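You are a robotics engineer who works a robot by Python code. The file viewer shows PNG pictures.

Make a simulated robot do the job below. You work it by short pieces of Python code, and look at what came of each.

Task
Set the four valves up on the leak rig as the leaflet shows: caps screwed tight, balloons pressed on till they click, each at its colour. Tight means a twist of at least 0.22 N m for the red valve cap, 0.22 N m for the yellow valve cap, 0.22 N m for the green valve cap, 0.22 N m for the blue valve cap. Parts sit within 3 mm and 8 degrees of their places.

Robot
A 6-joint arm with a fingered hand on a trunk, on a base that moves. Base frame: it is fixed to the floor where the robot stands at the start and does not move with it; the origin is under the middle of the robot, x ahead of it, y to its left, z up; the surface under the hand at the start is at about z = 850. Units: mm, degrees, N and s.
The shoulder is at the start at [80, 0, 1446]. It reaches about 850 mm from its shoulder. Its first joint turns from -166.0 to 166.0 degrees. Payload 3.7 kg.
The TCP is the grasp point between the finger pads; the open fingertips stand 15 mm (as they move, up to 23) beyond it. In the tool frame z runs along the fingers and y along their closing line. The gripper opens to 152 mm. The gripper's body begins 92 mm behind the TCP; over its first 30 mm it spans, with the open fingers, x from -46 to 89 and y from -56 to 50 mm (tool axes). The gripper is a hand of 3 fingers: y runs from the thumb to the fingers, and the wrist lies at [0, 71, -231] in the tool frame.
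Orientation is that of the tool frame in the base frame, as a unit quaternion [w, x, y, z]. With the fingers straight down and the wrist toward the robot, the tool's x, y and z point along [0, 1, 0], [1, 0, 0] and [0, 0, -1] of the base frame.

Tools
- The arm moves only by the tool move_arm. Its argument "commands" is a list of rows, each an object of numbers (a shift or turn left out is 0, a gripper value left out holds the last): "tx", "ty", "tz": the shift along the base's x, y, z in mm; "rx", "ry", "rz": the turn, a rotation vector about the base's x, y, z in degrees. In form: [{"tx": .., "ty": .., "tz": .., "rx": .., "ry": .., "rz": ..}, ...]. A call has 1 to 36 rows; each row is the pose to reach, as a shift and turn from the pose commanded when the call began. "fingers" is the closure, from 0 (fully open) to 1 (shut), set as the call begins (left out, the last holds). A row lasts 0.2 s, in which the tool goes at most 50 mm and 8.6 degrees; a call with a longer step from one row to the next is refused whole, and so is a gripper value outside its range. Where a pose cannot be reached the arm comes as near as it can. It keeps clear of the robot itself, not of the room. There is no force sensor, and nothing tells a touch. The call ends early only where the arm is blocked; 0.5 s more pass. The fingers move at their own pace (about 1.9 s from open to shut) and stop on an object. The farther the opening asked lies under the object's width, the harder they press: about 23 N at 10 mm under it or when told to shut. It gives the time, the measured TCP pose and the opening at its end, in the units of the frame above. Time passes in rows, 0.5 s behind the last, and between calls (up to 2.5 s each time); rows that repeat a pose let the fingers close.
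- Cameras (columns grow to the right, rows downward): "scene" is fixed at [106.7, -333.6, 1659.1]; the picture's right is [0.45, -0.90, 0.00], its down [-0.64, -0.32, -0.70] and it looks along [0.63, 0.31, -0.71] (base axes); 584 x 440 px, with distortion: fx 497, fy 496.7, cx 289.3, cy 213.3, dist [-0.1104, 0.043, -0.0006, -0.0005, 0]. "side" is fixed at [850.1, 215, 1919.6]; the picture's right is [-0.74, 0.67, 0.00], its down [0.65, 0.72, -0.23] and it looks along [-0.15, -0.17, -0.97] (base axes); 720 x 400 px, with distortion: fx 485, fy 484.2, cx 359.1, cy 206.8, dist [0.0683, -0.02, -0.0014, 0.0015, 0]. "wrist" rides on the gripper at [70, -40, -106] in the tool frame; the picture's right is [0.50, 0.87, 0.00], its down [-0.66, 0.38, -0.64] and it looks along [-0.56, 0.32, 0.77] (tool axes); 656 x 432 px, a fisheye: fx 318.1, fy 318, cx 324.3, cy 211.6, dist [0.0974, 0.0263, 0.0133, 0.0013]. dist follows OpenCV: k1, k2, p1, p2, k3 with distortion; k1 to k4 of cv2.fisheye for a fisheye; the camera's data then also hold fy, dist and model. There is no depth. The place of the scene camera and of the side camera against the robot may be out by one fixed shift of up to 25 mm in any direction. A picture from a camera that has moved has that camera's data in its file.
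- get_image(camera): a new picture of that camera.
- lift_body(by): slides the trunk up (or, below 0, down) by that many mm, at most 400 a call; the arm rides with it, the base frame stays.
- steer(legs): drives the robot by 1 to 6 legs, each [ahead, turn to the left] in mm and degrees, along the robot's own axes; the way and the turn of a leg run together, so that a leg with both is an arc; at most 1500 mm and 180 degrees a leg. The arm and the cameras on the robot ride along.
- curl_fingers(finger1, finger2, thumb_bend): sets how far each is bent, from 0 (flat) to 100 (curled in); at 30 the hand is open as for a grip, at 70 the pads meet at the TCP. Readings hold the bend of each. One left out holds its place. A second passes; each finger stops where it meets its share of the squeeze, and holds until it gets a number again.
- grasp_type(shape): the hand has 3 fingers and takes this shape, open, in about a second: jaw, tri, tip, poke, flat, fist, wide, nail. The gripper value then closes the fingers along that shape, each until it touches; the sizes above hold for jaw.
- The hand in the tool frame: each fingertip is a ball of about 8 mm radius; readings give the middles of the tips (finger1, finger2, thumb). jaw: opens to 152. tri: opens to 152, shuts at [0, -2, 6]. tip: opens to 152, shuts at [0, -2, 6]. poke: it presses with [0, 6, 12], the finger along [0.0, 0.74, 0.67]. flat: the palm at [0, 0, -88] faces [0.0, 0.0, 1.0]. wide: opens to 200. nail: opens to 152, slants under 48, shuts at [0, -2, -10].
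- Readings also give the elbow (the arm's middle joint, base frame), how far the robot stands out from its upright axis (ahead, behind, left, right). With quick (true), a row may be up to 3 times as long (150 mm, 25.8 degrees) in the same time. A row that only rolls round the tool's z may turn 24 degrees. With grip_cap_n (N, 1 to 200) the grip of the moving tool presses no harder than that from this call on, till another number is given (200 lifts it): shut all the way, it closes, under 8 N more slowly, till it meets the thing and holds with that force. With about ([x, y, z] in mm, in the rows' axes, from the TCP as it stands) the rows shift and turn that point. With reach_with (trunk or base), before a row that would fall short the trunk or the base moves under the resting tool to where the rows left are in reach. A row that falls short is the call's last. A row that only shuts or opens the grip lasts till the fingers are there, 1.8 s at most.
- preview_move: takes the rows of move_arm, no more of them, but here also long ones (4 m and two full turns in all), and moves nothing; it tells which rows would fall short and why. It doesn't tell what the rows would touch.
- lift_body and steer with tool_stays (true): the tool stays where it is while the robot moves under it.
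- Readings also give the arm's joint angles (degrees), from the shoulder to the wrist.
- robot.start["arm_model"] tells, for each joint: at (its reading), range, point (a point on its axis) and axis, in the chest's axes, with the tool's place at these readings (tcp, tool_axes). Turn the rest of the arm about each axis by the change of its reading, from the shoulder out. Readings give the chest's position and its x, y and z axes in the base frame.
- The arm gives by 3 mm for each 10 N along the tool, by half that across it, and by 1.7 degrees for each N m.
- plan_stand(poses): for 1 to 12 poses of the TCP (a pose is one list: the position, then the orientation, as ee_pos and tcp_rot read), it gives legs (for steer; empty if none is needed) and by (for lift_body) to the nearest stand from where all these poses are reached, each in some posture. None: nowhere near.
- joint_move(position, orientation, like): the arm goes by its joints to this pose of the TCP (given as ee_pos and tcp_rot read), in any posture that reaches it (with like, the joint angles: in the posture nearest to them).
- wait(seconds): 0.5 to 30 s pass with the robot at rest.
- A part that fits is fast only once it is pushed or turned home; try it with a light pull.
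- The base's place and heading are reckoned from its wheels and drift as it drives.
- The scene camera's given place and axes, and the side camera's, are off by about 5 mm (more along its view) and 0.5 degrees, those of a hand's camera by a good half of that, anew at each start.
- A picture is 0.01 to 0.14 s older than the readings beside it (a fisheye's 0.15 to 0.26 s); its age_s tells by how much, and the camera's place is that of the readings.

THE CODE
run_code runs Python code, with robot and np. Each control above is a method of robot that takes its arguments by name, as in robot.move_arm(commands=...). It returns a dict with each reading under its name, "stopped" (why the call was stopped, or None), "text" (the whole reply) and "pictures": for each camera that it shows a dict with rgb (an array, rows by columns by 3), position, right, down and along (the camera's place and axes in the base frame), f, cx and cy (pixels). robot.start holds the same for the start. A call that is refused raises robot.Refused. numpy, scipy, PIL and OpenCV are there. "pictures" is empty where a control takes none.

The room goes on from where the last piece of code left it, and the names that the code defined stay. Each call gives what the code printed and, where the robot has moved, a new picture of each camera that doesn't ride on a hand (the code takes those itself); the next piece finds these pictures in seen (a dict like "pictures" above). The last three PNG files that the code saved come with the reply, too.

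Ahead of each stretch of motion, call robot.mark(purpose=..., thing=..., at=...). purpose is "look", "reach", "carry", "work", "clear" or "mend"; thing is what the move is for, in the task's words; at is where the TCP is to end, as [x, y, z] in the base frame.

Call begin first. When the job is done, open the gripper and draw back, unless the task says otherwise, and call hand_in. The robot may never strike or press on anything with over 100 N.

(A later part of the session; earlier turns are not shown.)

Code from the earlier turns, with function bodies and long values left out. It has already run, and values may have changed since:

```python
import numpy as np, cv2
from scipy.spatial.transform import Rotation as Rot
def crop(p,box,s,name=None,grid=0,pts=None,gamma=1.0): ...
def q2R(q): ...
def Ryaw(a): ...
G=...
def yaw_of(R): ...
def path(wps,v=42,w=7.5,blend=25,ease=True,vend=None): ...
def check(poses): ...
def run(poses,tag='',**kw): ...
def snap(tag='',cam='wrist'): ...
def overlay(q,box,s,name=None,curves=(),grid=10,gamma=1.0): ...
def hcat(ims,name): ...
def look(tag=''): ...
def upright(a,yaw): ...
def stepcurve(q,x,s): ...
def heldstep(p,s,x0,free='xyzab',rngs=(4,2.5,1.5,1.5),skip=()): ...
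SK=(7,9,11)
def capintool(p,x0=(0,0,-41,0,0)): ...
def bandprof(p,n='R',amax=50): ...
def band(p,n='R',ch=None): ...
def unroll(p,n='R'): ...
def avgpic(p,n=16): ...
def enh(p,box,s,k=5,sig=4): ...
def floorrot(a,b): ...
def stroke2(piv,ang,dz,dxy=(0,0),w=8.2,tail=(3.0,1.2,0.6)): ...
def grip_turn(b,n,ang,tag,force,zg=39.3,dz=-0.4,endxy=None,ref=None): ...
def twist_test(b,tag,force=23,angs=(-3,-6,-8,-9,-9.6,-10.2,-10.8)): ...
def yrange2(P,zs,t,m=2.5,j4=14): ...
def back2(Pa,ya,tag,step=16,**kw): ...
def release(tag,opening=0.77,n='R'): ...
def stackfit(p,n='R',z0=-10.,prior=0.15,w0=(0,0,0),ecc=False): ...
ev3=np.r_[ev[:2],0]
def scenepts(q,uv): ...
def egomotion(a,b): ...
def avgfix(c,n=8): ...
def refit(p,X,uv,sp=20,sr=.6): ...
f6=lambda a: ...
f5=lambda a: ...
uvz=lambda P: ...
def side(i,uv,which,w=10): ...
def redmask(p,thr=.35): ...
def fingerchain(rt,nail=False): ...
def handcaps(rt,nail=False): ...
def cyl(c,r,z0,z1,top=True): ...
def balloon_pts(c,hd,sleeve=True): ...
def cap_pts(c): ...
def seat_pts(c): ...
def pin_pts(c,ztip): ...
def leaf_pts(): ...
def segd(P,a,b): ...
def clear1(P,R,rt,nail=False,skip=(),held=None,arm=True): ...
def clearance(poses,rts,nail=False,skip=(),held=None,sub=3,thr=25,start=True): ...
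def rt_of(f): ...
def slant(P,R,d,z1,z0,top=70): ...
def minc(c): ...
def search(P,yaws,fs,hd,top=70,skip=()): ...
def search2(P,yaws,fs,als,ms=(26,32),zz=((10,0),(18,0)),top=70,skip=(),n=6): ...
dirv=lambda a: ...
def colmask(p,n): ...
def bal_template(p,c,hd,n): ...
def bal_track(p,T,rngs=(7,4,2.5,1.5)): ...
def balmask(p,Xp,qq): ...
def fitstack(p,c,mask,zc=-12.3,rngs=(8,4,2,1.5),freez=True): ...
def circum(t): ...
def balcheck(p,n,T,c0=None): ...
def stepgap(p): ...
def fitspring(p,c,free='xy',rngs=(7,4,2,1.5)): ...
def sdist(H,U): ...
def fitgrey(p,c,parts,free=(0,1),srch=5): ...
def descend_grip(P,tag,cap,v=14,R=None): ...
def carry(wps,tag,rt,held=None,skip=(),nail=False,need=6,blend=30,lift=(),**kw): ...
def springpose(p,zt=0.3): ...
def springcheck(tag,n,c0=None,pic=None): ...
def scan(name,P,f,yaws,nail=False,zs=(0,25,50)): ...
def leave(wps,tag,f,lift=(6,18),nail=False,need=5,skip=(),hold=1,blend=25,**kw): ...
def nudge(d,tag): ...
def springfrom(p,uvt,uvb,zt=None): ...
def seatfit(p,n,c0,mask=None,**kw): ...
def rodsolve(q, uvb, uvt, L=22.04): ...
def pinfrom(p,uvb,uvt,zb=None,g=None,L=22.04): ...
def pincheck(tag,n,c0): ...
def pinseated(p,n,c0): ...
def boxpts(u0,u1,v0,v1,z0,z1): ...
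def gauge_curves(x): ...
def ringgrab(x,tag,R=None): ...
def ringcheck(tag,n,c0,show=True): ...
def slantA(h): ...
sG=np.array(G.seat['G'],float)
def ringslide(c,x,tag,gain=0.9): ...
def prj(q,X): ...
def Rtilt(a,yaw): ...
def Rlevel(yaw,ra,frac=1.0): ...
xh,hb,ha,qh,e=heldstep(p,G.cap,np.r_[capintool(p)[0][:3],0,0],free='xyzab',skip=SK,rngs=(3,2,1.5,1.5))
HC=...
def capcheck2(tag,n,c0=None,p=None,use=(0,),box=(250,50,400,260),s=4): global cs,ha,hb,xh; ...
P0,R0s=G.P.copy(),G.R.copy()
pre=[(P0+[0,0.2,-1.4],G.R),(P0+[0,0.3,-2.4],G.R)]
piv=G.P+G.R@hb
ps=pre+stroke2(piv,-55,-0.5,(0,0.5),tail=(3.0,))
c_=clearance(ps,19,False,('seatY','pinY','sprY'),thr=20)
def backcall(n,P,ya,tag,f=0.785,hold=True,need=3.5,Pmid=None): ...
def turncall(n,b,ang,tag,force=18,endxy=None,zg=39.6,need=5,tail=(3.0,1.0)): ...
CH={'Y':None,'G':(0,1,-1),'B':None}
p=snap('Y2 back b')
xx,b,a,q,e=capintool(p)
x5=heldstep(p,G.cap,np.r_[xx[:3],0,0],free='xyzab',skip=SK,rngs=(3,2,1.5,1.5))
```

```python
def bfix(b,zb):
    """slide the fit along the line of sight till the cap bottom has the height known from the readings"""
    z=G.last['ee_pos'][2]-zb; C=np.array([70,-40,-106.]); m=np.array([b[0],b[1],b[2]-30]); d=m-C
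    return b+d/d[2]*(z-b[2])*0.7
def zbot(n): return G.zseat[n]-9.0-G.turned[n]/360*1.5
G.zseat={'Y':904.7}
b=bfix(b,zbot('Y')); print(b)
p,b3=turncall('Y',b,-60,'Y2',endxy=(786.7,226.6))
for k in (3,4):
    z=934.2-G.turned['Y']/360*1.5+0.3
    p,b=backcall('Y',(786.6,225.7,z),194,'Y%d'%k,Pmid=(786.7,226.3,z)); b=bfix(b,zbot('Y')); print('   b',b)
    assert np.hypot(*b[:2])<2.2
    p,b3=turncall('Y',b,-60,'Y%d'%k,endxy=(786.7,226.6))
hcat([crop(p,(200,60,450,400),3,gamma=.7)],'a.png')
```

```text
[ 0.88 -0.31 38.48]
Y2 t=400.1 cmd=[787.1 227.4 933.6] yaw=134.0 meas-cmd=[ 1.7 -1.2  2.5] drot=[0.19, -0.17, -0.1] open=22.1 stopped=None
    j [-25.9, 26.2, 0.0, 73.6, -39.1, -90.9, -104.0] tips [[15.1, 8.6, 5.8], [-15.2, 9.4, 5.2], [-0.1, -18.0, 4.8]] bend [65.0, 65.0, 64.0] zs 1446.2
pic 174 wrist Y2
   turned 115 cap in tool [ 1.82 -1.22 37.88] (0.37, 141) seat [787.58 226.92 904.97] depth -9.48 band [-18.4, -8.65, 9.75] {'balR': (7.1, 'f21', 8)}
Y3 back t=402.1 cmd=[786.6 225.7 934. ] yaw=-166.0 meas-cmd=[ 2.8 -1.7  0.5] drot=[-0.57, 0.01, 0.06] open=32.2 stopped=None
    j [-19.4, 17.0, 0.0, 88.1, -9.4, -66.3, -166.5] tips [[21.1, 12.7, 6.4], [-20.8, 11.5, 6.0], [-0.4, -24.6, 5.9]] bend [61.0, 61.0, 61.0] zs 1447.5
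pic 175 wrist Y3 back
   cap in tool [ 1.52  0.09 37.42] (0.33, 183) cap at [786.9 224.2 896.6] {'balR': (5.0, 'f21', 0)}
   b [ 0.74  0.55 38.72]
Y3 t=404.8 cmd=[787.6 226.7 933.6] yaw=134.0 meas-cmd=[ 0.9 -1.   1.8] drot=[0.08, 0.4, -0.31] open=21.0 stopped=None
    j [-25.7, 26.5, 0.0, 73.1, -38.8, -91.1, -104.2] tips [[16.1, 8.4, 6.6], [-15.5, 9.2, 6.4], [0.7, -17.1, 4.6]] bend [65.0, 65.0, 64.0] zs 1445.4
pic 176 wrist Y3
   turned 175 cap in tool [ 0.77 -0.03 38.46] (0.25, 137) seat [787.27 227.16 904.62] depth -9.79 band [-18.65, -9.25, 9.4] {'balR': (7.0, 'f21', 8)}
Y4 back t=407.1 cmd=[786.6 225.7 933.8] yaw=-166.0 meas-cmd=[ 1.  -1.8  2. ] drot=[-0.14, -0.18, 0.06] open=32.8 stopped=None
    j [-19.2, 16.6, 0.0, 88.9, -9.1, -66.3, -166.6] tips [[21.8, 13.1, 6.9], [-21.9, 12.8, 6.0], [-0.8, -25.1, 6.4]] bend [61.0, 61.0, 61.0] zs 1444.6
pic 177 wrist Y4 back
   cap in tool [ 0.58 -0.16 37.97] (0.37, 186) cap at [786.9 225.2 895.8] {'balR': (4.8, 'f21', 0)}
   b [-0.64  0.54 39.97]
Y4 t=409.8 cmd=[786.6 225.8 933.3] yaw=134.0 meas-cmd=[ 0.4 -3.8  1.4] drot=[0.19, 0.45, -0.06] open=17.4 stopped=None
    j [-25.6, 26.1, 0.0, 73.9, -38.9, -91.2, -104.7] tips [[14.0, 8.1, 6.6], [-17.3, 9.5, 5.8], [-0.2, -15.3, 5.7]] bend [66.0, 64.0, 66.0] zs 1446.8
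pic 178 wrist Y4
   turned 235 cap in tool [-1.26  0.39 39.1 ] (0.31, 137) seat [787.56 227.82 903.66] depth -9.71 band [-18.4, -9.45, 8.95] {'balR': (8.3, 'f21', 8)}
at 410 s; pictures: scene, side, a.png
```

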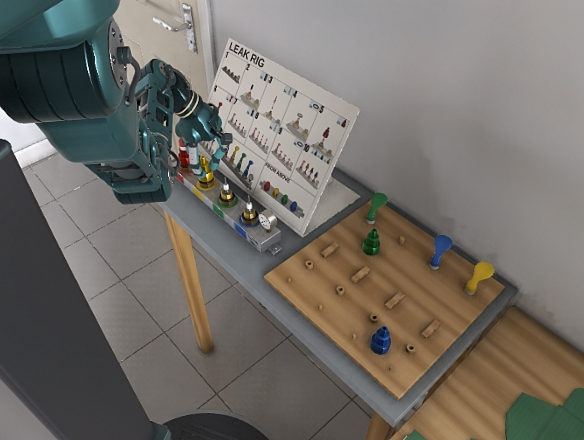

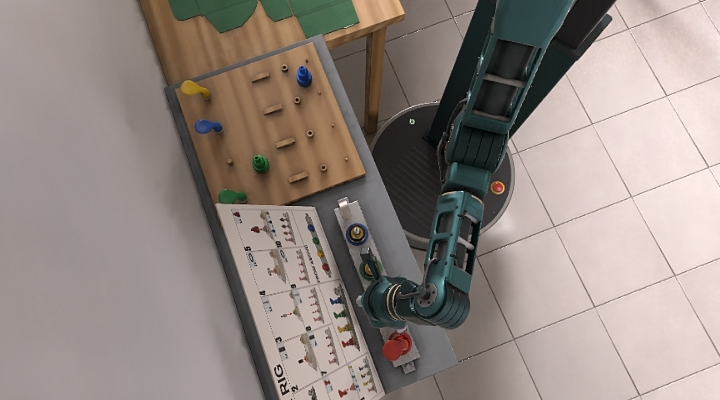

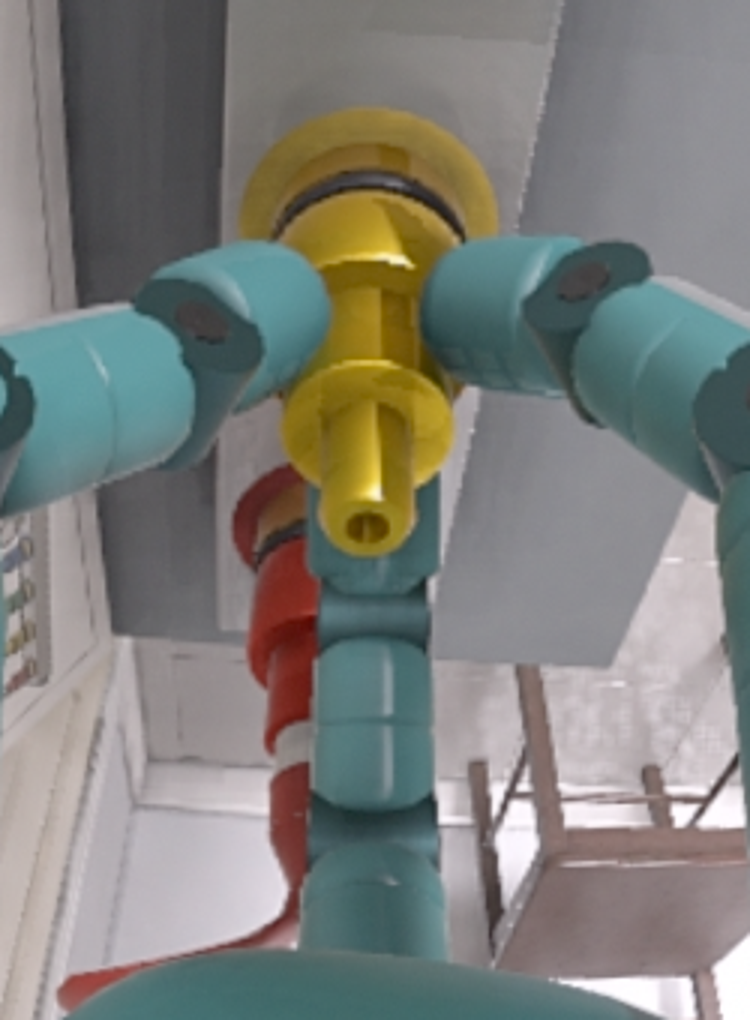

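```python
for k in range(5,10):
    z=934.2-G.turned['Y']/360*1.5+0.3
    p,b=backcall('Y',(786.6,225.7,z),194,'Y%d'%k,Pmid=(786.9,226.5,z)); b=bfix(b,zbot('Y')); print('   b',b)
    assert np.hypot(*b[:2])<2.5
    p,b3=turncall('Y',b,-60,'Y%d'%k,endxy=(786.9,226.8))
    if G.hist['Y'][-1][2]<-11.8 and G.hist['Y'][-1][3]<7.3: break
hcat([crop(p,(200,60,450,400),3,gamma=.7)],'a.png')
```

```text
Y5 back t=412.0 cmd=[786.6 225.7 933.5] yaw=-166.0 meas-cmd=[ 3.  -1.8 -0.6] drot=[-0.39, -0.13, 0.06] open=33.7 stopped=None
    j [-19.3, 16.8, 0.0, 88.2, -9.3, -66.0, -166.6] tips [[22.2, 13.1, 5.3], [-22.0, 11.9, 6.3], [-0.5, -25.1, 5.9]] bend [61.0, 61.0, 61.0] zs 1446.8
pic 179 wrist Y5 back
   cap in tool [ 1.33  1.08 37.29] (0.26, 178) cap at [785.9 224.2 896.2] {'balR': (6.1, 'f21', 0)}
   b [ 0.95  1.3  37.91]
Y5 t=414.5 cmd=[788.5 226.5 933.1] yaw=134.0 meas-cmd=[ 0.1 -2.2  0.6] drot=[0.08, 0.4, -0.21] open=21.9 stopped=None
    j [-25.7, 26.5, 0.0, 72.9, -38.9, -90.8, -104.3] tips [[15.6, 9.4, 6.1], [-16.0, 9.4, 5.4], [-0.2, -17.0, 5.3]] bend [65.0, 65.0, 64.0] zs 1446.7
pic 180 wrist Y5
   turned 295 cap in tool [ 0.92  0.33 38.35] (0.31, 135) seat [787.5  227.52 904.73] depth -10.21 band [-18.45, -9.5, 8.95] {'balR': (6.4, 'f21', 8)}
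Y6 back t=416.8 cmd=[786.6 225.7 933.3] yaw=-166.0 meas-cmd=[ 0.8 -2.8  0.7] drot=[-0.32, -0.04, -0.03] open=32.6 stopped=None
    j [-19.1, 16.7, 0.0, 88.5, -9.2, -66.3, -166.6] tips [[21.3, 12.3, 6.4], [-20.4, 12.4, 5.9], [0.0, -23.6, 5.5]] bend [61.0, 61.0, 62.0] zs 1445.9
pic 181 wrist Y6 back
   cap in tool [-0.18 -0.4  37.9 ] (0.28, 188) cap at [786.9 226.  895.4] {'balR': (4.2, 'f21', 0)}
   b [-0.88 -0.01 39.04]
Y6 t=419.5 cmd=[786.3 226.2 932.8] yaw=134.0 meas-cmd=[0.5 0.8 2.7] drot=[0.34, 0.38, 0.31] open=18.2 stopped=None
    j [-25.8, 26.1, 0.0, 73.9, -38.8, -91.1, -104.8] tips [[13.6, 8.4, 6.5], [-14.4, 9.1, 7.1], [0.5, -19.3, 6.3]] bend [65.0, 65.0, 64.0] zs 1446.3
pic 182 wrist Y6
   turned 355 cap in tool [ 0.34 -1.99 39.29] (0.29, 138) seat [787.32 226.13 903.73] depth -10.33 band [-18.05, -9.6, 8.45] {'balR': (8.5, 'f21', 8)}
Y7 back t=421.8 cmd=[786.6 225.7 933. ] yaw=-166.0 meas-cmd=[ 1.3 -1.4 -1.4] drot=[-0.34, 0.12, -0.03] open=33.5 stopped=None
    j [-19.3, 16.9, 0.0, 87.9, -9.3, -66.0, -166.4] tips [[22.1, 12.5, 6.0], [-21.5, 13.3, 6.3], [0.0, -24.9, 5.3]] bend [61.0, 61.0, 61.0] zs 1446.5
pic 183 wrist Y7 back
   cap in tool [ 0.65 -0.56 36.85] (0.29, 185) cap at [787.3 225.2 896.2] {'balR': (6.4, 'f21', 0)}
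   b [ 0.42 -0.43 37.22]
Y7 t=424.5 cmd=[786.9 227.4 932.6] yaw=134.0 meas-cmd=[ 1.5 -2.2  1.1] drot=[-0.23, 0.28, -0.46] open=23.7 stopped=None
    j [-26.0, 26.6, 0.0, 72.6, -39.3, -91.0, -103.8] tips [[16.2, 9.2, 4.6], [-16.7, 9.2, 5.6], [0.0, -18.7, 5.0]] bend [65.0, 65.0, 64.0] zs 1447.3
pic 184 wrist Y7
   turned 415 cap in tool [ 0.67 -0.68 37.99] (0.27, 142) seat [787.03 227.06 904.76] depth -10.4 band [-18.6, -10.2, 8.4] {'balR': (7.4, 'f21', 8)}
Y8 back t=426.7 cmd=[786.6 225.7 932.8] yaw=-166.0 meas-cmd=[ 1.9  0.4 -1.7] drot=[-0.16, -0.02, -0.19] open=33.9 stopped=None
    j [-19.3, 17.0, 0.0, 87.7, -9.4, -65.8, -166.1] tips [[22.0, 12.8, 6.3], [-22.2, 12.4, 5.9], [0.5, -25.1, 5.5]] bend [61.0, 61.0, 61.0] zs 1446.8
pic 185 wrist Y8 back
   cap in tool [ 1.29  1.04 36.82] (0.27, 174) cap at [785.9 224.2 895.9] {'balR': (5.4, 'f21', 0)}
   b [ 1.16  1.12 37.04]
Y8 t=429.4 cmd=[788.5 226.8 932.3] yaw=134.0 meas-cmd=[-0.4 -2.6  1.6] drot=[0.0, 0.0, -0.21] open=23.1 stopped=None
    j [-25.9, 26.3, 0.0, 73.0, -39.2, -90.6, -103.9] tips [[16.9, 10.8, 5.0], [-15.8, 9.1, 4.5], [0.0, -17.8, 4.8]] bend [64.0, 65.0, 64.0] zs 1447.0
pic 186 wrist Y8
   turned 475 cap in tool [ 1.22  0.12 37.78] (0.29, 136) seat [788.19 226.97 904.88] depth -10.5 band [-18.25, -10.2, 8.05] {'balR': (6.4, 'f21', 8)}
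Y9 back t=431.5 cmd=[786.6 225.7 932.5] yaw=-166.0 meas-cmd=[ 1.9 -1.1  1. ] drot=[0.07, 0.09, 0.13] open=32.6 stopped=None
    j [-19.1, 16.7, 0.0, 88.3, -8.9, -65.9, -166.6] tips [[22.1, 13.0, 6.6], [-22.2, 12.9, 6.0], [0.1, -25.4, 5.9]] bend [61.0, 61.0, 61.0] zs 1446.9
pic 187 wrist Y9 back
   cap in tool [ 0.27 -0.5  37.54] (0.3, 195) cap at [787.1 225.6 895. ] {'balR': (4.2, 'f21', 0)}
   b [-0.7   0.05 39.11]
Y9 t=434.1 cmd=[786.4 226.3 932.1] yaw=134.0 meas-cmd=[ 0.7 -1.6  2. ] drot=[0.38, 0.28, 0.05] open=21.8 stopped=None
    j [-25.6, 26.0, 0.0, 73.7, -38.7, -90.6, -104.5] tips [[14.7, 8.5, 6.3], [-16.7, 8.9, 6.4], [-0.2, -17.4, 5.6]] bend [65.0, 65.0, 64.0] zs 1446.1
pic 188 wrist Y9
   turned 535 cap in tool [-0.17 -0.51 37.98] (0.3, 136) seat [787.42 227.11 904.38] depth -10.55 band [-17.8, -10.2, 7.6] {'balR': (8.5, 'f21', 8)}
at 434 s; pictures: scene, side, a.png
```

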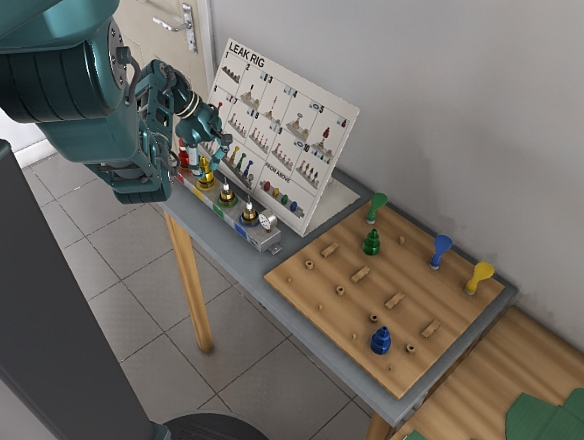

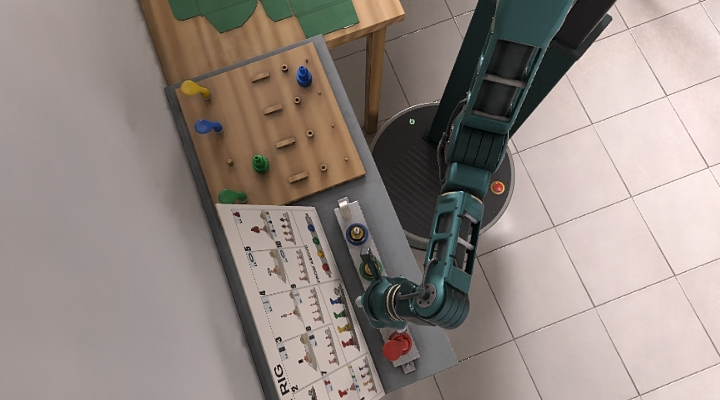

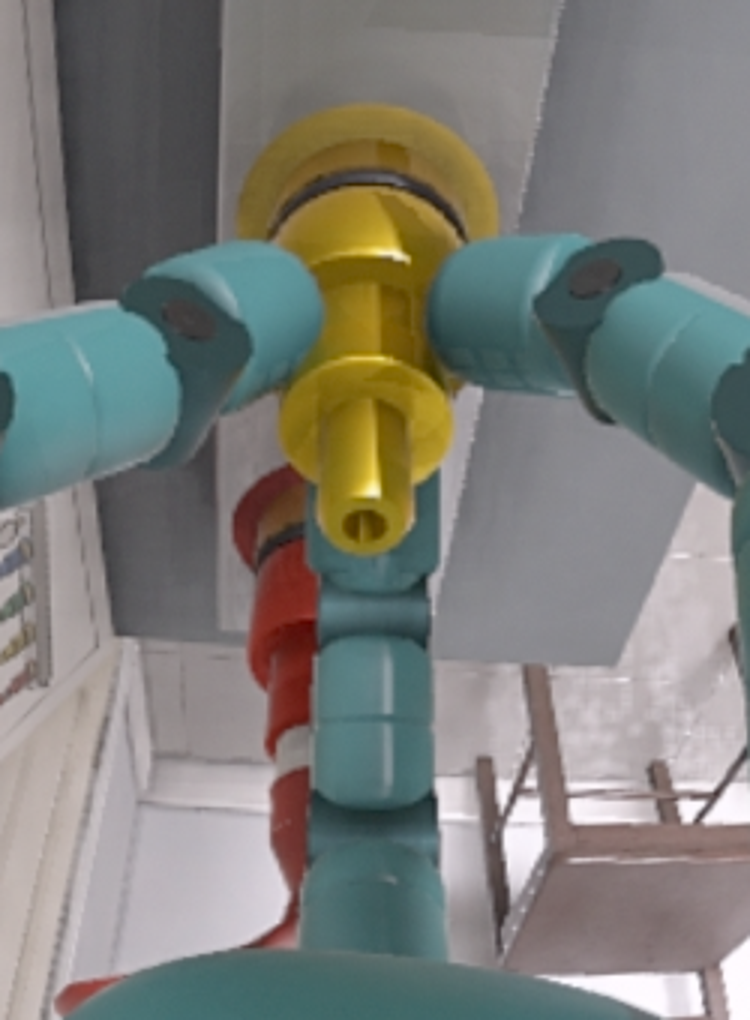

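```python
def relcheck(n,tag,f=0.785):
    p0=snap(tag+' held'); r0=q2R(G.last['tcp_rot']); j0=np.array(G.last['joint angles'])
    run([(G.P.copy(),G.R.copy())],tag+' release',fingers=f); p1=snap(tag+' released')
    eg=egomotion(p0['id'],p1['id']); rr=np.degrees(Rot.from_matrix(q2R(G.last['tcp_rot'])@r0.T).as_rotvec())
    print('   UNWIND',eg,'reading',np.round(rr,2),'depth',stackfit(p1,n,z0=-11)[0][3],'band',[float(v) for v in band(p1,n,ch=CH[n])]); return eg[0][5],p1
hold=True
for k in range(10,12):
    z=935.5-G.turned['Y']/360*1.5+0.3
    p,b=backcall('Y',(786.6,225.5,z),194,'Y%d'%k,Pmid=(786.9,226.5,z),hold=hold); b=bfix(b,zbot('Y')); print('   b',b)
    assert np.hypot(*b[:2])<2.5
    p,b3=turncall('Y',b,-60,'Y%d'%k,force=23,endxy=(787.2,227.0))
u,p=relcheck('Y','Y11')
print(egomotion(80,81),egomotion(85,86),egomotion(75,76))
hcat([crop(p,(200,60,450,400),3,gamma=.7)],'a.png')
```

```text
Y10 back t=436.4 cmd=[786.6 225.5 933.6] yaw=-166.0 meas-cmd=[ 2.9 -1.4 -0.5] drot=[-0.16, -0.02, -0.03] open=33.1 stopped=None
    j [-19.1, 16.9, 0.0, 88.0, -9.0, -66.0, -166.5] tips [[20.5, 12.1, 5.7], [-22.2, 12.6, 6.3], [0.2, -24.4, 6.6]] bend [61.0, 61.0, 62.0] zs 1447.3
pic 189 wrist Y10 back
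   cap in tool [ 0.33  1.46 38.01] (0.27, 178) cap at [785.3 224.8 895.6] {'balR': (6.3, 'f21', 0)}
   b [-0.36  1.87 39.14]
Y10 t=439.3 cmd=[788.2 225.4 933.1] yaw=134.0 meas-cmd=[ 1.5 -0.7  0.7] drot=[0.08, 0.4, -0.06] open=20.9 stopped=None
    j [-25.5, 26.4, 0.0, 72.9, -38.8, -90.6, -104.3] tips [[16.5, 9.3, 5.8], [-17.2, 10.1, 6.1], [-0.4, -15.9, 5.2]] bend [65.0, 64.0, 65.0] zs 1446.7
pic 190 wrist Y10
   turned 595 cap in tool [ 0.75  1.01 38.19] (0.29, 136) seat [786.91 226.81 905.83] depth -10.99 band [-18.05, -10.65, 7.4] {'balR': (7.2, 'f21', 8)}
Y11 back t=441.5 cmd=[786.6 225.5 933.3] yaw=-166.0 meas-cmd=[ 2.5 -1.1 -1. ] drot=[-0.25, 0.05, 0.06] open=33.2 stopped=None
    j [-19.2, 16.9, 0.0, 87.9, -9.2, -65.9, -166.5] tips [[22.3, 12.9, 6.0], [-21.3, 12.9, 5.7], [-0.7, -24.5, 6.4]] bend [61.0, 61.0, 61.0] zs 1447.4
pic 191 wrist Y11 back
   cap in tool [ 0.28  0.55 37.46] (0.33, 187) cap at [786.1 225.1 895.9] {'balR': (4.9, 'f21', 0)}
   b [-0.41  0.96 38.59]
Y11 t=444.4 cmd=[787.6 226.  932.9] yaw=134.0 meas-cmd=[ 1.5 -2.9  1.2] drot=[0.02, 0.26, -0.1] open=19.5 stopped=None
    j [-25.7, 26.4, 0.0, 73.0, -39.0, -90.9, -104.3] tips [[16.0, 8.5, 5.6], [-15.6, 8.9, 5.4], [0.5, -16.4, 6.1]] bend [65.0, 64.0, 65.0] zs 1446.5
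pic 192 wrist Y11
   turned 655 cap in tool [ 0.46  0.32 38.71] (0.33, 133) seat [787.04 227.3  905.33] depth -11.35 band [-18.45, -11.05, 7.4] {'balR': (7.5, 'f21', 8)}
pic 193 wrist Y11 held
Y11 release t=445.5 cmd=[787.6 226.  932.9] yaw=134.0 meas-cmd=[ 0.4 -0.8  0.6] drot=[-0.15, 0.06, -0.06] open=34.5 stopped=None
    j [-25.9, 26.4, 0.0, 72.9, -39.4, -90.7, -104.1] tips [[22.6, 13.2, 6.5], [-22.3, 12.9, 5.8], [0.1, -25.1, 6.3]] bend [61.0, 61.0, 61.0] zs 1446.6
pic 194 wrist Y11 released
   UNWIND (array([ 1.31,  0.63, -0.02, -0.29, -0.32, -0.04]), [190, 240], 0.27) reading [-0.17 -0.19  0.04] depth -11.41 band [-18.6, -11.0, 7.6]
(array([ 0.53,  1.82, -1.05, -0.45, -0.21, -0.51]), [192, 183], 0.09) (array([ 1.39,  0.86,  1.44, -0.2 , -0.19, -0.8 ]), [182, 115], 0.44) (array([-1.  , -1.32,  0.82, -0.42, -0.03,  0.06]), [220, 213], 0.27)
at 446 s; pictures: scene, side, a.png
```

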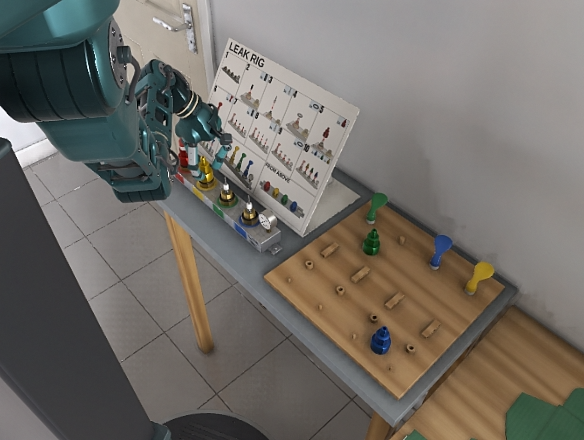

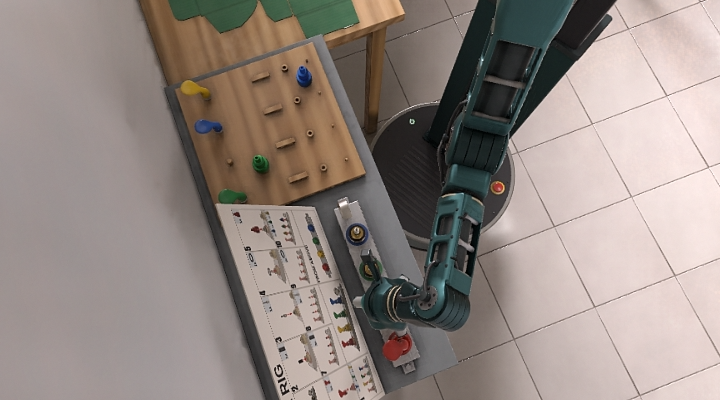

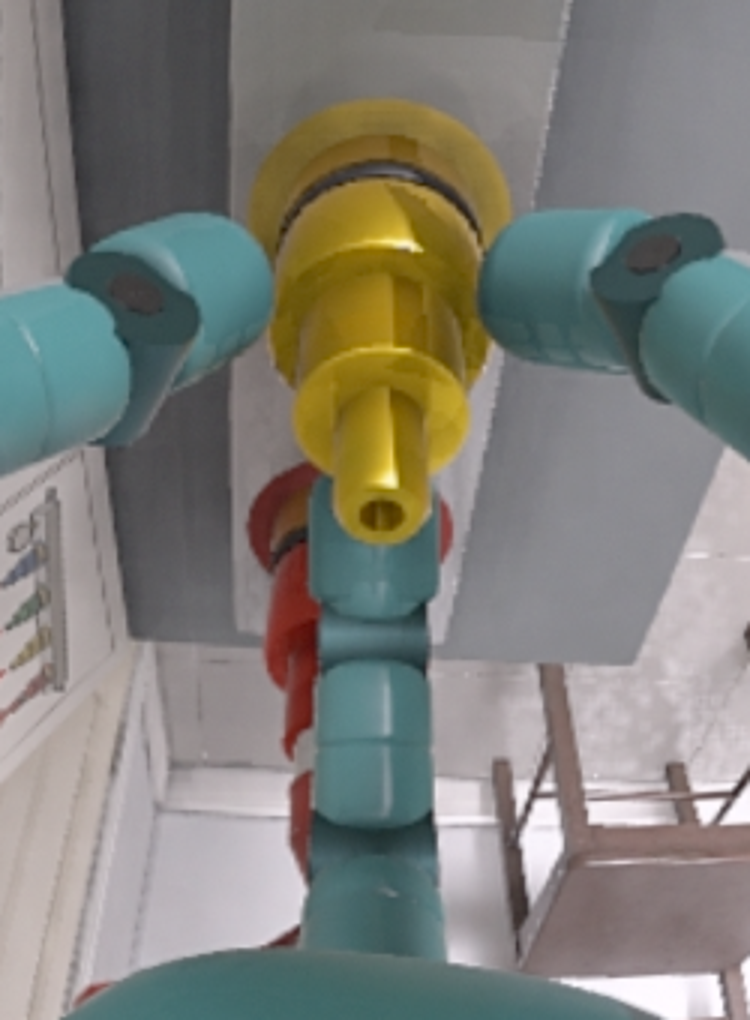

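```python
for k in range(12,14):
    z=935.8-G.turned['Y']/360*1.5+0.3
    p,b=backcall('Y',(786.4,225.3,z),194,'Y%d'%k,Pmid=(786.9,226.0,z),hold=False); b=bfix(b,zbot('Y')); print('   b',b)
    assert np.hypot(*b[:2])<2.5
    p,b3=turncall('Y',b,-60,'Y%d'%k,force=23,endxy=(787.4,226.2),tail=(3.0,1.2,0.6))
    u,p=relcheck('Y','Y%d'%k)
    if u<-0.65: break
hcat([crop(p,(200,60,450,400),3,gamma=.7)],'a.png')
```

```text
Y12 back t=446.9 cmd=[786.4 225.3 933.4] yaw=-166.0 meas-cmd=[ 1.2 -0.5 -0.1] drot=[-0.41, 0.03, 0.13] open=33.3 stopped=None
    j [-19.3, 17.0, 0.0, 87.9, -9.2, -66.1, -166.6] tips [[22.6, 13.2, 6.5], [-22.3, 12.9, 5.8], [0.2, -24.1, 5.7]] bend [61.0, 61.0, 61.0] zs 1446.6
pic 195 wrist Y12 back
   cap in tool [ 0.32  0.45 38.4 ] (0.32, 179) cap at [786.  224.9 895. ] {'balR': (9.6, 'f21', 0)}
   b [-0.51  0.92 39.75]
Y12 t=450.0 cmd=[787.7 225.2 932.9] yaw=134.0 meas-cmd=[ 1.5 -1.5  2.3] drot=[0.04, 0.51, 0.05] open=18.9 stopped=None
    j [-25.5, 26.3, 0.0, 73.2, -38.8, -90.6, -104.7] tips [[16.5, 9.4, 6.9], [-16.6, 9.4, 5.8], [-0.5, -15.2, 6.3]] bend [65.0, 65.0, 65.0] zs 1446.6
pic 196 wrist Y12
   turned 715 cap in tool [ 0.19  0.81 38.53] (0.3, 137) seat [786.99 227.5  905.65] depth -11.41 band [-18.35, -11.1, 7.25] {'balR': (7.9, 'f21', 9)}
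pic 197 wrist Y12 held
Y12 release t=451.1 cmd=[787.7 225.2 932.9] yaw=134.0 meas-cmd=[ 1.3 -1.5  0.4] drot=[-0.19, 0.17, 0.31] open=34.4 stopped=None
    j [-25.7, 26.3, 0.0, 72.9, -39.1, -90.3, -104.5] tips [[22.3, 13.0, 5.4], [-21.1, 11.8, 6.3], [-0.5, -24.7, 6.2]] bend [61.0, 61.0, 61.0] zs 1446.6
pic 198 wrist Y12 released
   UNWIND (array([ 1.13,  0.55, -1.28, -0.45, -0.17, -1.18]), [203, 260], 0.12) reading [-0.23 -0.34  0.26] depth -11.75 band [-18.7, -11.4, 7.3]
at 451 s; pictures: scene, side, a.png
```

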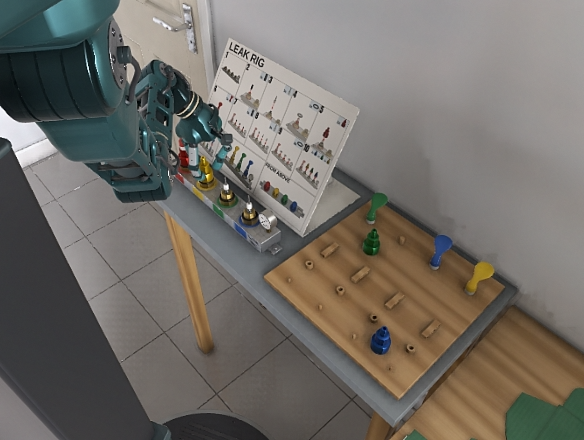

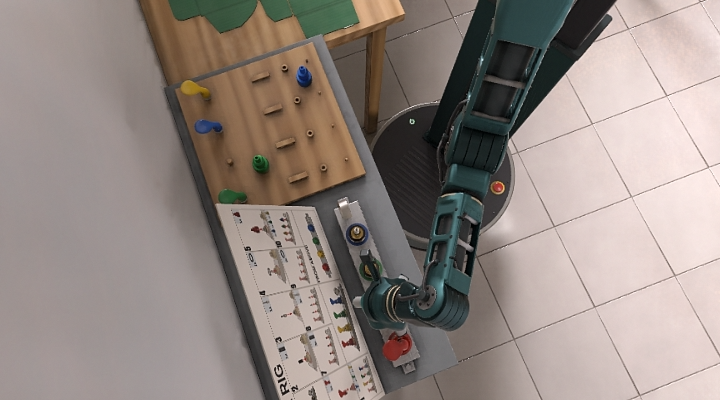

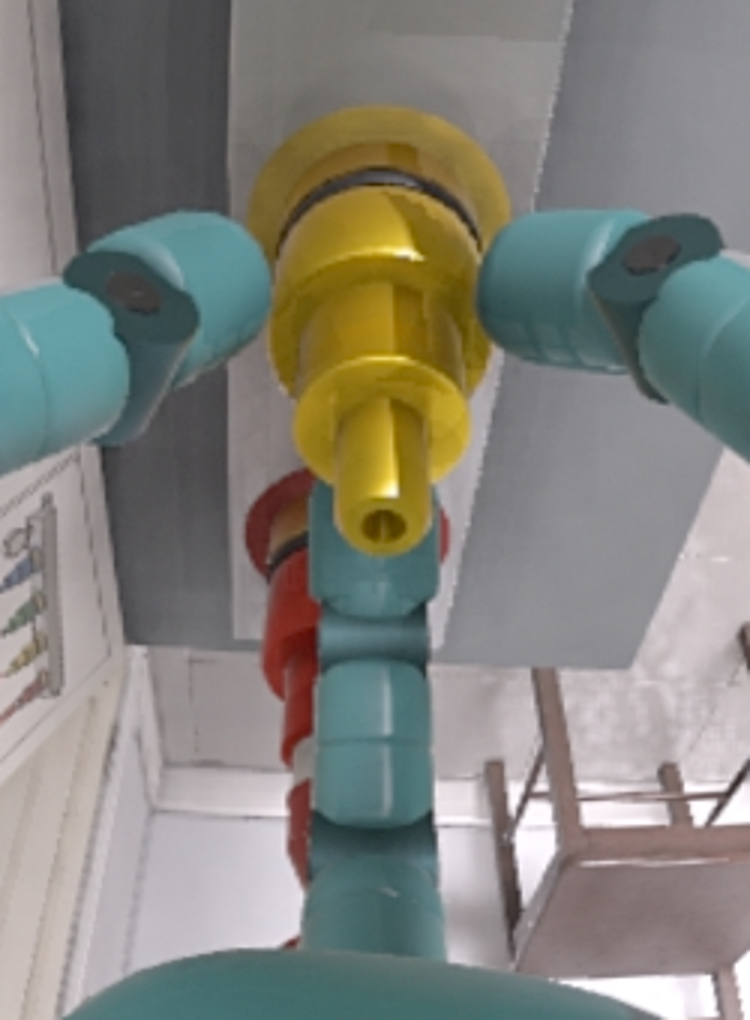

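```python
for a_,b_ in ((193,194),(197,198),(196,198),(192,196),(194,198),(80,81),(85,86)):
    print(a_,b_,floorrot(a_,b_),egomotion(a_,b_))
```

```text
193 194 (array([-0.24, -0.37, -0.06]), 263, 0.41) (array([ 1.31,  0.63, -0.02, -0.29, -0.32, -0.04]), [190, 240], 0.27)
197 198 (array([-0.43, -0.19, -1.17]), 274, 0.36) (array([ 1.13,  0.55, -1.28, -0.45, -0.17, -1.18]), [203, 260], 0.12)
196 198 (array([-0.44, -0.18, -1.18]), 267, 0.34) (array([ 1.11,  0.55, -1.29, -0.45, -0.17, -1.17]), [202, 249], 0.2)
192 196 (array([0.25, 0.01, 1.43]), 273, 0.48) (array([ 0.11,  0.16, -0.26,  0.24,  0.11,  1.44]), [200, 283], 0.21)
194 198 (array([0.02, 0.23, 0.31]), 299, 0.4) (array([-0.17,  0.1 , -1.54,  0.07,  0.26,  0.32]), [209, 291], 0.15)
80 81 (array([-0.38, -0.23, -0.54]), 298, 0.66) (array([ 0.53,  1.82, -1.05, -0.45, -0.21, -0.51]), [192, 183], 0.09)
85 86 (array([-0.14, -0.18, -0.86]), 267, 0.67) (array([ 1.39,  0.86,  1.44, -0.2 , -0.19, -0.8 ]), [182, 115], 0.44)
at 451 s; pictures: none, as the robot has not moved
```

```python
G.obs['capY']=cap_pts(np.array([787.0,226.3,892.3])); G.obs.pop('pinY',None); G.obs.pop('sprY',None)
cG=G.capT['G']+[-1.5,1.5,0]; P0=G.P.copy(); away=-np.array(ev3)
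for yy in (134,142,150):
    pre=[(P0+[0,0,7],Ryaw(134+(yy-134)*.45)),(P0+[0,0,19]+away*1,Ryaw(134+(yy-134)*.9)),(P0+[0,0,34]+away*4,Ryaw(yy))]
    Pk=G.P; Rk=G.R; G.P,G.R=pre[-1]
    ps=pre+path([(P0+[0,0,56]+away*12,Ryaw(yy)),(np.array([735,60,1000.]),Ryaw(136)),(np.array([745,-130,985.]),Ryaw(120)),(np.r_[cG[:2],950],Ryaw(112)),(np.r_[cG[:2],898.5],Ryaw(112))],blend=18); G.P,G.R=Pk,Rk
    print(yy,len(ps),check(ps).min(),clearance(ps,rt_of(.785),False,(),thr=20,start=False))
```

```text
134 17 15.0 {'capG': (1.1, 'th3', 15), 'capY': (2.1, 'f23', 0), 'balR': (4.3, 'f21', 0)}
142 17 16.0 {'capG': (1.1, 'th3', 15), 'capY': (2.1, 'f23', 0), 'balR': (7.1, 'f21', 0)}
150 17 17.0 {'capG': (1.1, 'th3', 15), 'capY': (2.1, 'f23', 0), 'balR': (10.1, 'f21', 0)}
at 451 s; pictures: none, as the robot has not moved
```

```python
yy=148
pre=[(P0+[0,0,7],Ryaw(134+(yy-134)*.45)),(P0+[0,0,19]+away*1,Ryaw(134+(yy-134)*.9)),(P0+[0,0,34]+away*4,Ryaw(yy))]
Pk=G.P; Rk=G.R; G.P,G.R=pre[-1]
ps=pre+path([(P0+[0,0,56]+away*12,Ryaw(yy)),(np.array([735,60,1000.]),Ryaw(136)),(np.array([748,-130,985.]),Ryaw(120)),(np.r_[cG[:2],958],Ryaw(112)),(np.r_[cG[:2],922],Ryaw(112))],blend=18); G.P,G.R=Pk,Rk
c_=clearance(ps,rt_of(.785),False,('capY',),thr=20,start=False); print(c_); assert minc(c_)>5
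robot.mark(purpose='reach',thing='green valve cap',at=[cG[0],cG[1],897.5])
run(ps,'to capG')
p=look('over capG'); xx,b,a,q,e=capintool(p,x0=(0,0,-64,0,0)); print('cap in tool',b,e,G.P+G.R@b)
hcat([overlay(q,(250,40,400,240),4,None,[stepcurve(q,xx,G.cap)],gamma=.7)],'a.png')
```

```text
{'capG': (7.6, 'th3', 14), 'balR': (9.4, 'f21', 0)}
to capG t=454.8 cmd=[ 783.2 -184.1  922. ] yaw=112.0 meas-cmd=[ 0.5 -2.3 -1.8] drot=[-0.02, 0.11, 0.01] open=33.4 stopped=None
    j [28.7, 20.8, 0.0, 79.4, -29.5, -72.8, -131.4] tips [[22.3, 13.0, 5.4], [-21.1, 11.8, 6.3], [-0.5, -24.7, 6.2]] bend [61.0, 61.0, 61.0] zs 1446.6
   rest rd-cmd [ 1.9 -1.8 -0.7] [-0.13  0.09  0.26] fk-cmd [ 1.81 -1.04 -0.54] open 33.4 [[22.3, 13.0, 5.4], [-21.1, 11.8, 6.3], [-0.5, -24.7, 6.2]]
pic 199 wrist over capG
cap in tool [-0.32 -0.3  62.64] (0.29, 198) [ 783.61 -184.26  859.36]
at 455 s; pictures: scene, side, a.png
```

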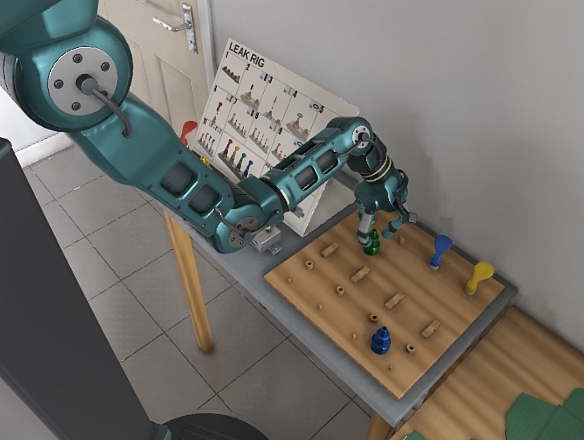

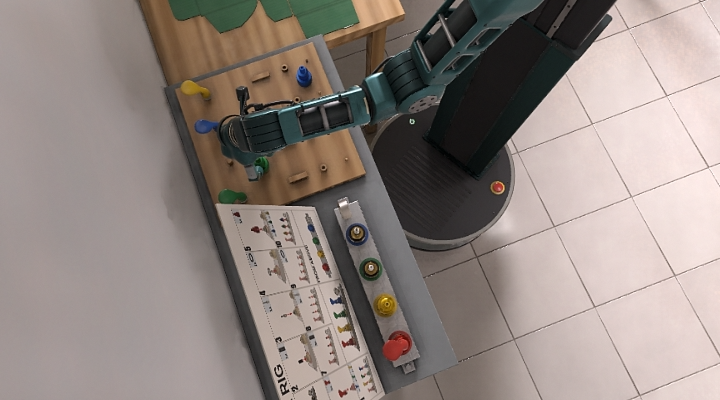

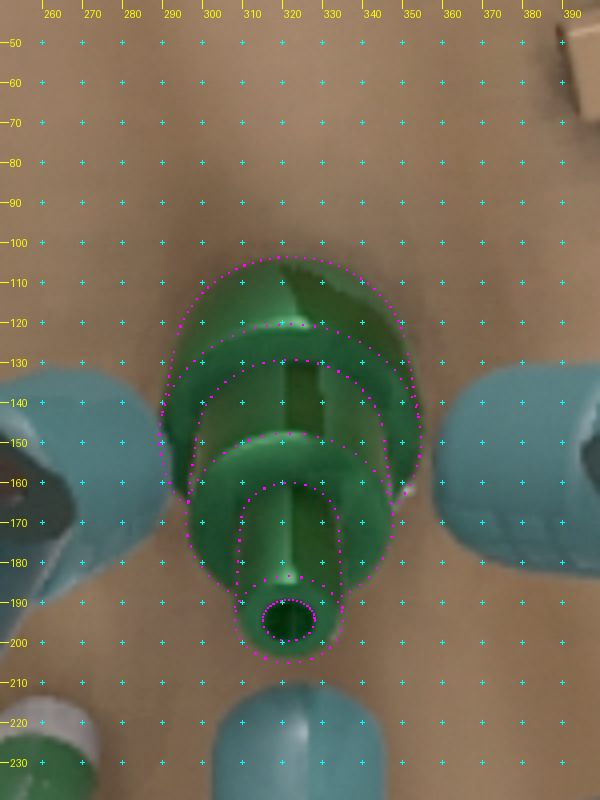

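```python
d=G.R@(b-np.array([0,0,40.0]))
p=descend_grip(G.P+d,'capG',12,v=12,R=G.R)
xx,b,a,q,e=capintool(p)
xh,hb,ha,qh,e=heldstep(p,G.cap,np.r_[xx[:3],0,0],free='xyzab',skip=SK,rngs=(3,2,1.5,1.5)); print(xh,hb,np.degrees(ha[:2]),e)
hcat([overlay(qh,(250,70,400,270),4,None,[stepcurve(qh,xh,G.cap)],gamma=.7)],'a.png')
```

```text
capG down t=456.4 cmd=[ 783.6 -184.3  899.4] yaw=112.0 meas-cmd=[ 1.1 -1.8 -0.8] drot=[-0.13, 0.09, 0.26] open=33.4 stopped=None
    j [28.7, 20.9, 0.0, 74.3, -30.4, -68.5, -128.8] tips [[22.3, 13.0, 5.4], [-21.1, 11.8, 6.3], [-0.5, -24.7, 6.2]] bend [61.0, 61.0, 61.0] zs 1446.6
capG grip t=457.9 cmd=[ 783.6 -184.3  899.4] yaw=112.0 meas-cmd=[ 1.1 -1.8 -0.3] drot=[-0.02, 0.11, 0.26] open=19.1 stopped=None
    j [28.7, 21.0, 0.0, 74.4, -30.3, -68.6, -128.9] tips [[16.1, 9.4, 5.6], [-16.8, 9.7, 5.9], [0.1, -14.5, 4.5]] bend [65.0, 64.0, 65.0] zs 1446.6
pic 200 wrist capG grip
[  1.53  -3.08 -41.16  -0.64  -1.25] [-3.08  1.53 41.16] [-0.64  1.25] (0.48, 61)
at 458 s; pictures: scene, side, a.png
```

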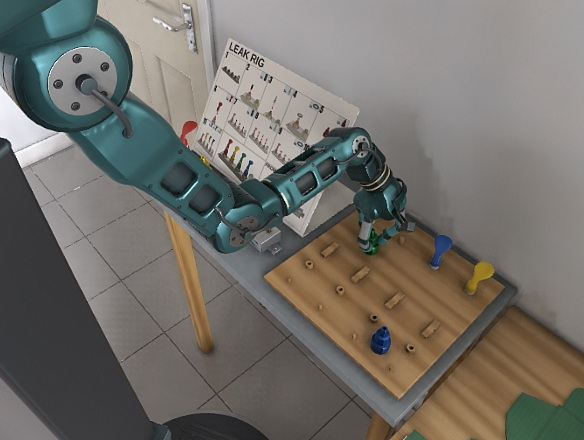

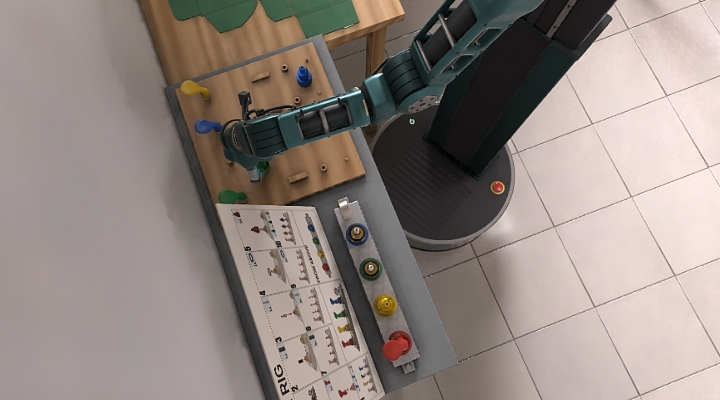

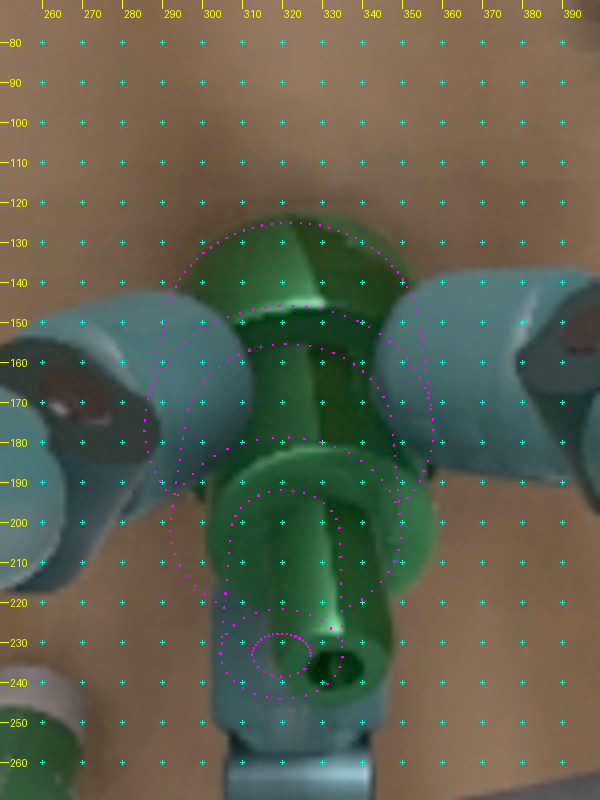

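```python
def heldcap(p,x0=(0,0,-40,0,0),starts=None):
    best=None
    for dx,dy,ta,tb in (starts or [(0,0,a_,b_) for a_ in (-3,0,3) for b_ in (-3,0,3)]):
        x=np.array(x0,float)+[dx,dy,0,ta,tb]
        try: r=heldstep(p,G.cap,x,free='xyzab',skip=SK,rngs=(4,3,2,1.5,1.5))
        except Exception as ex: continue
        sc_=r[4][1]/(r[4][0]+.2)
        if best is None or sc_>best[0]: best=(sc_,r)
    return best[1]
xh,hb,ha,qh,e=heldcap(p); print(xh,hb,np.degrees(ha[:2]),e)
hcat([overlay(qh,(250,70,400,270),4,None,[stepcurve(qh,xh,G.cap)],gamma=.7)],'a.png')
```

```text
[  1.21  -0.85 -40.38   0.     3.7 ] [-0.85  1.21 40.38] [ 0.  -3.7] (0.2, 129)
at 458 s; pictures: a.png
```

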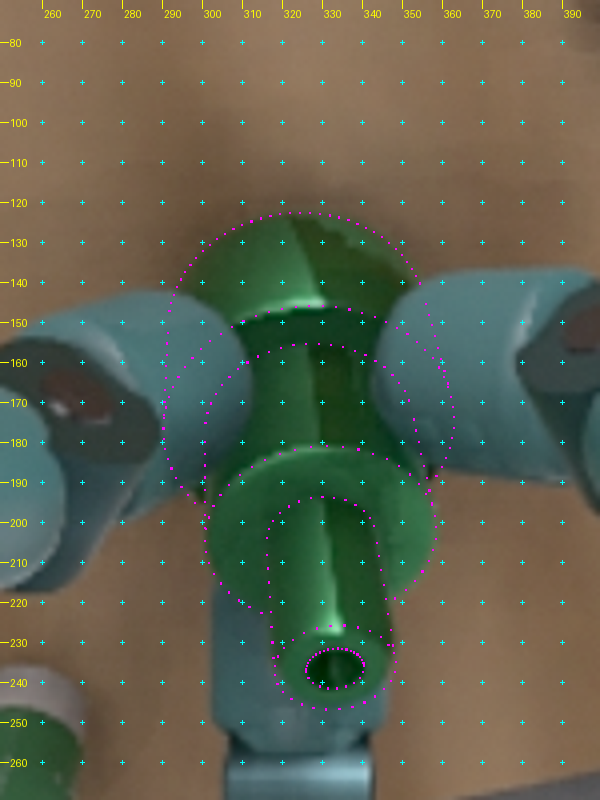

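```python
G.obs.pop('capG',None)
RG=upright(ha*[.7,.7,1]/np.linalg.norm(ha*[.7,.7,1]),184); Ph=sG+[-0.3,2.0,58]-RG@hb
robot.mark(purpose='carry',thing='green valve cap onto the green seat',at=(sG+[0,0,32]).tolist())
P0=G.P.copy()
wps=[(P0+[-6,0,85],G.R),(np.array([738,-70,1016.]),Ryaw(136)),(np.array([735,70,1022.]),Ryaw(166)),(Ph+[0,0,12],RG),(Ph,RG)]
carry(wps,'capG to G',19,HC,blend=25,lift=(6,18),need=6)
p=look('capG hover'); xh=heldcap(p,xh,starts=[(0,0,a_,b_) for a_ in (-1.5,0,1.5) for b_ in (-3,-1.5,0)])[0]
p,c,B=capcheck2('','G',p=p,box=(250,40,400,250))
```

```text
15 joint margin 5.0 {'pinG': (13.0, 'held', 14)}
capG to G t=461.4 cmd=[ 761.3  151.4 1001.8] yaw=-176.0 meas-cmd=[ 2.8 -1.5  1.1] drot=[0.17, 0.09, -0.03] open=19.2 stopped=None
    j [-11.4, 13.9, 0.0, 109.1, -9.0, -86.6, -167.3] tips [[15.3, 7.4, 6.2], [-16.8, 9.7, 5.9], [0.5, -13.9, 4.7]] bend [66.0, 65.0, 66.0] zs 1446.6
   rest rd-cmd [ 2.91 -1.47  0.82] [ 0.17  0.09 -0.03] fk-cmd [ 2.29 -1.44  0.95] open 19.2 [[15.3, 7.4, 6.2], [-16.8, 9.7, 5.9], [0.5, -13.9, 4.7]]
pic 201 wrist capG hover
 held [-0.77  1.44 39.95] [ 0.25 -4.15] (0.24, 123)
 seat [757.57 150.7  901.99] (0.14, 72)
 cap-seat [ 0.43  1.21 59.95] cap tilt [ 1.57 -0.14]
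at 462 s; pictures: scene, side, a.png
```

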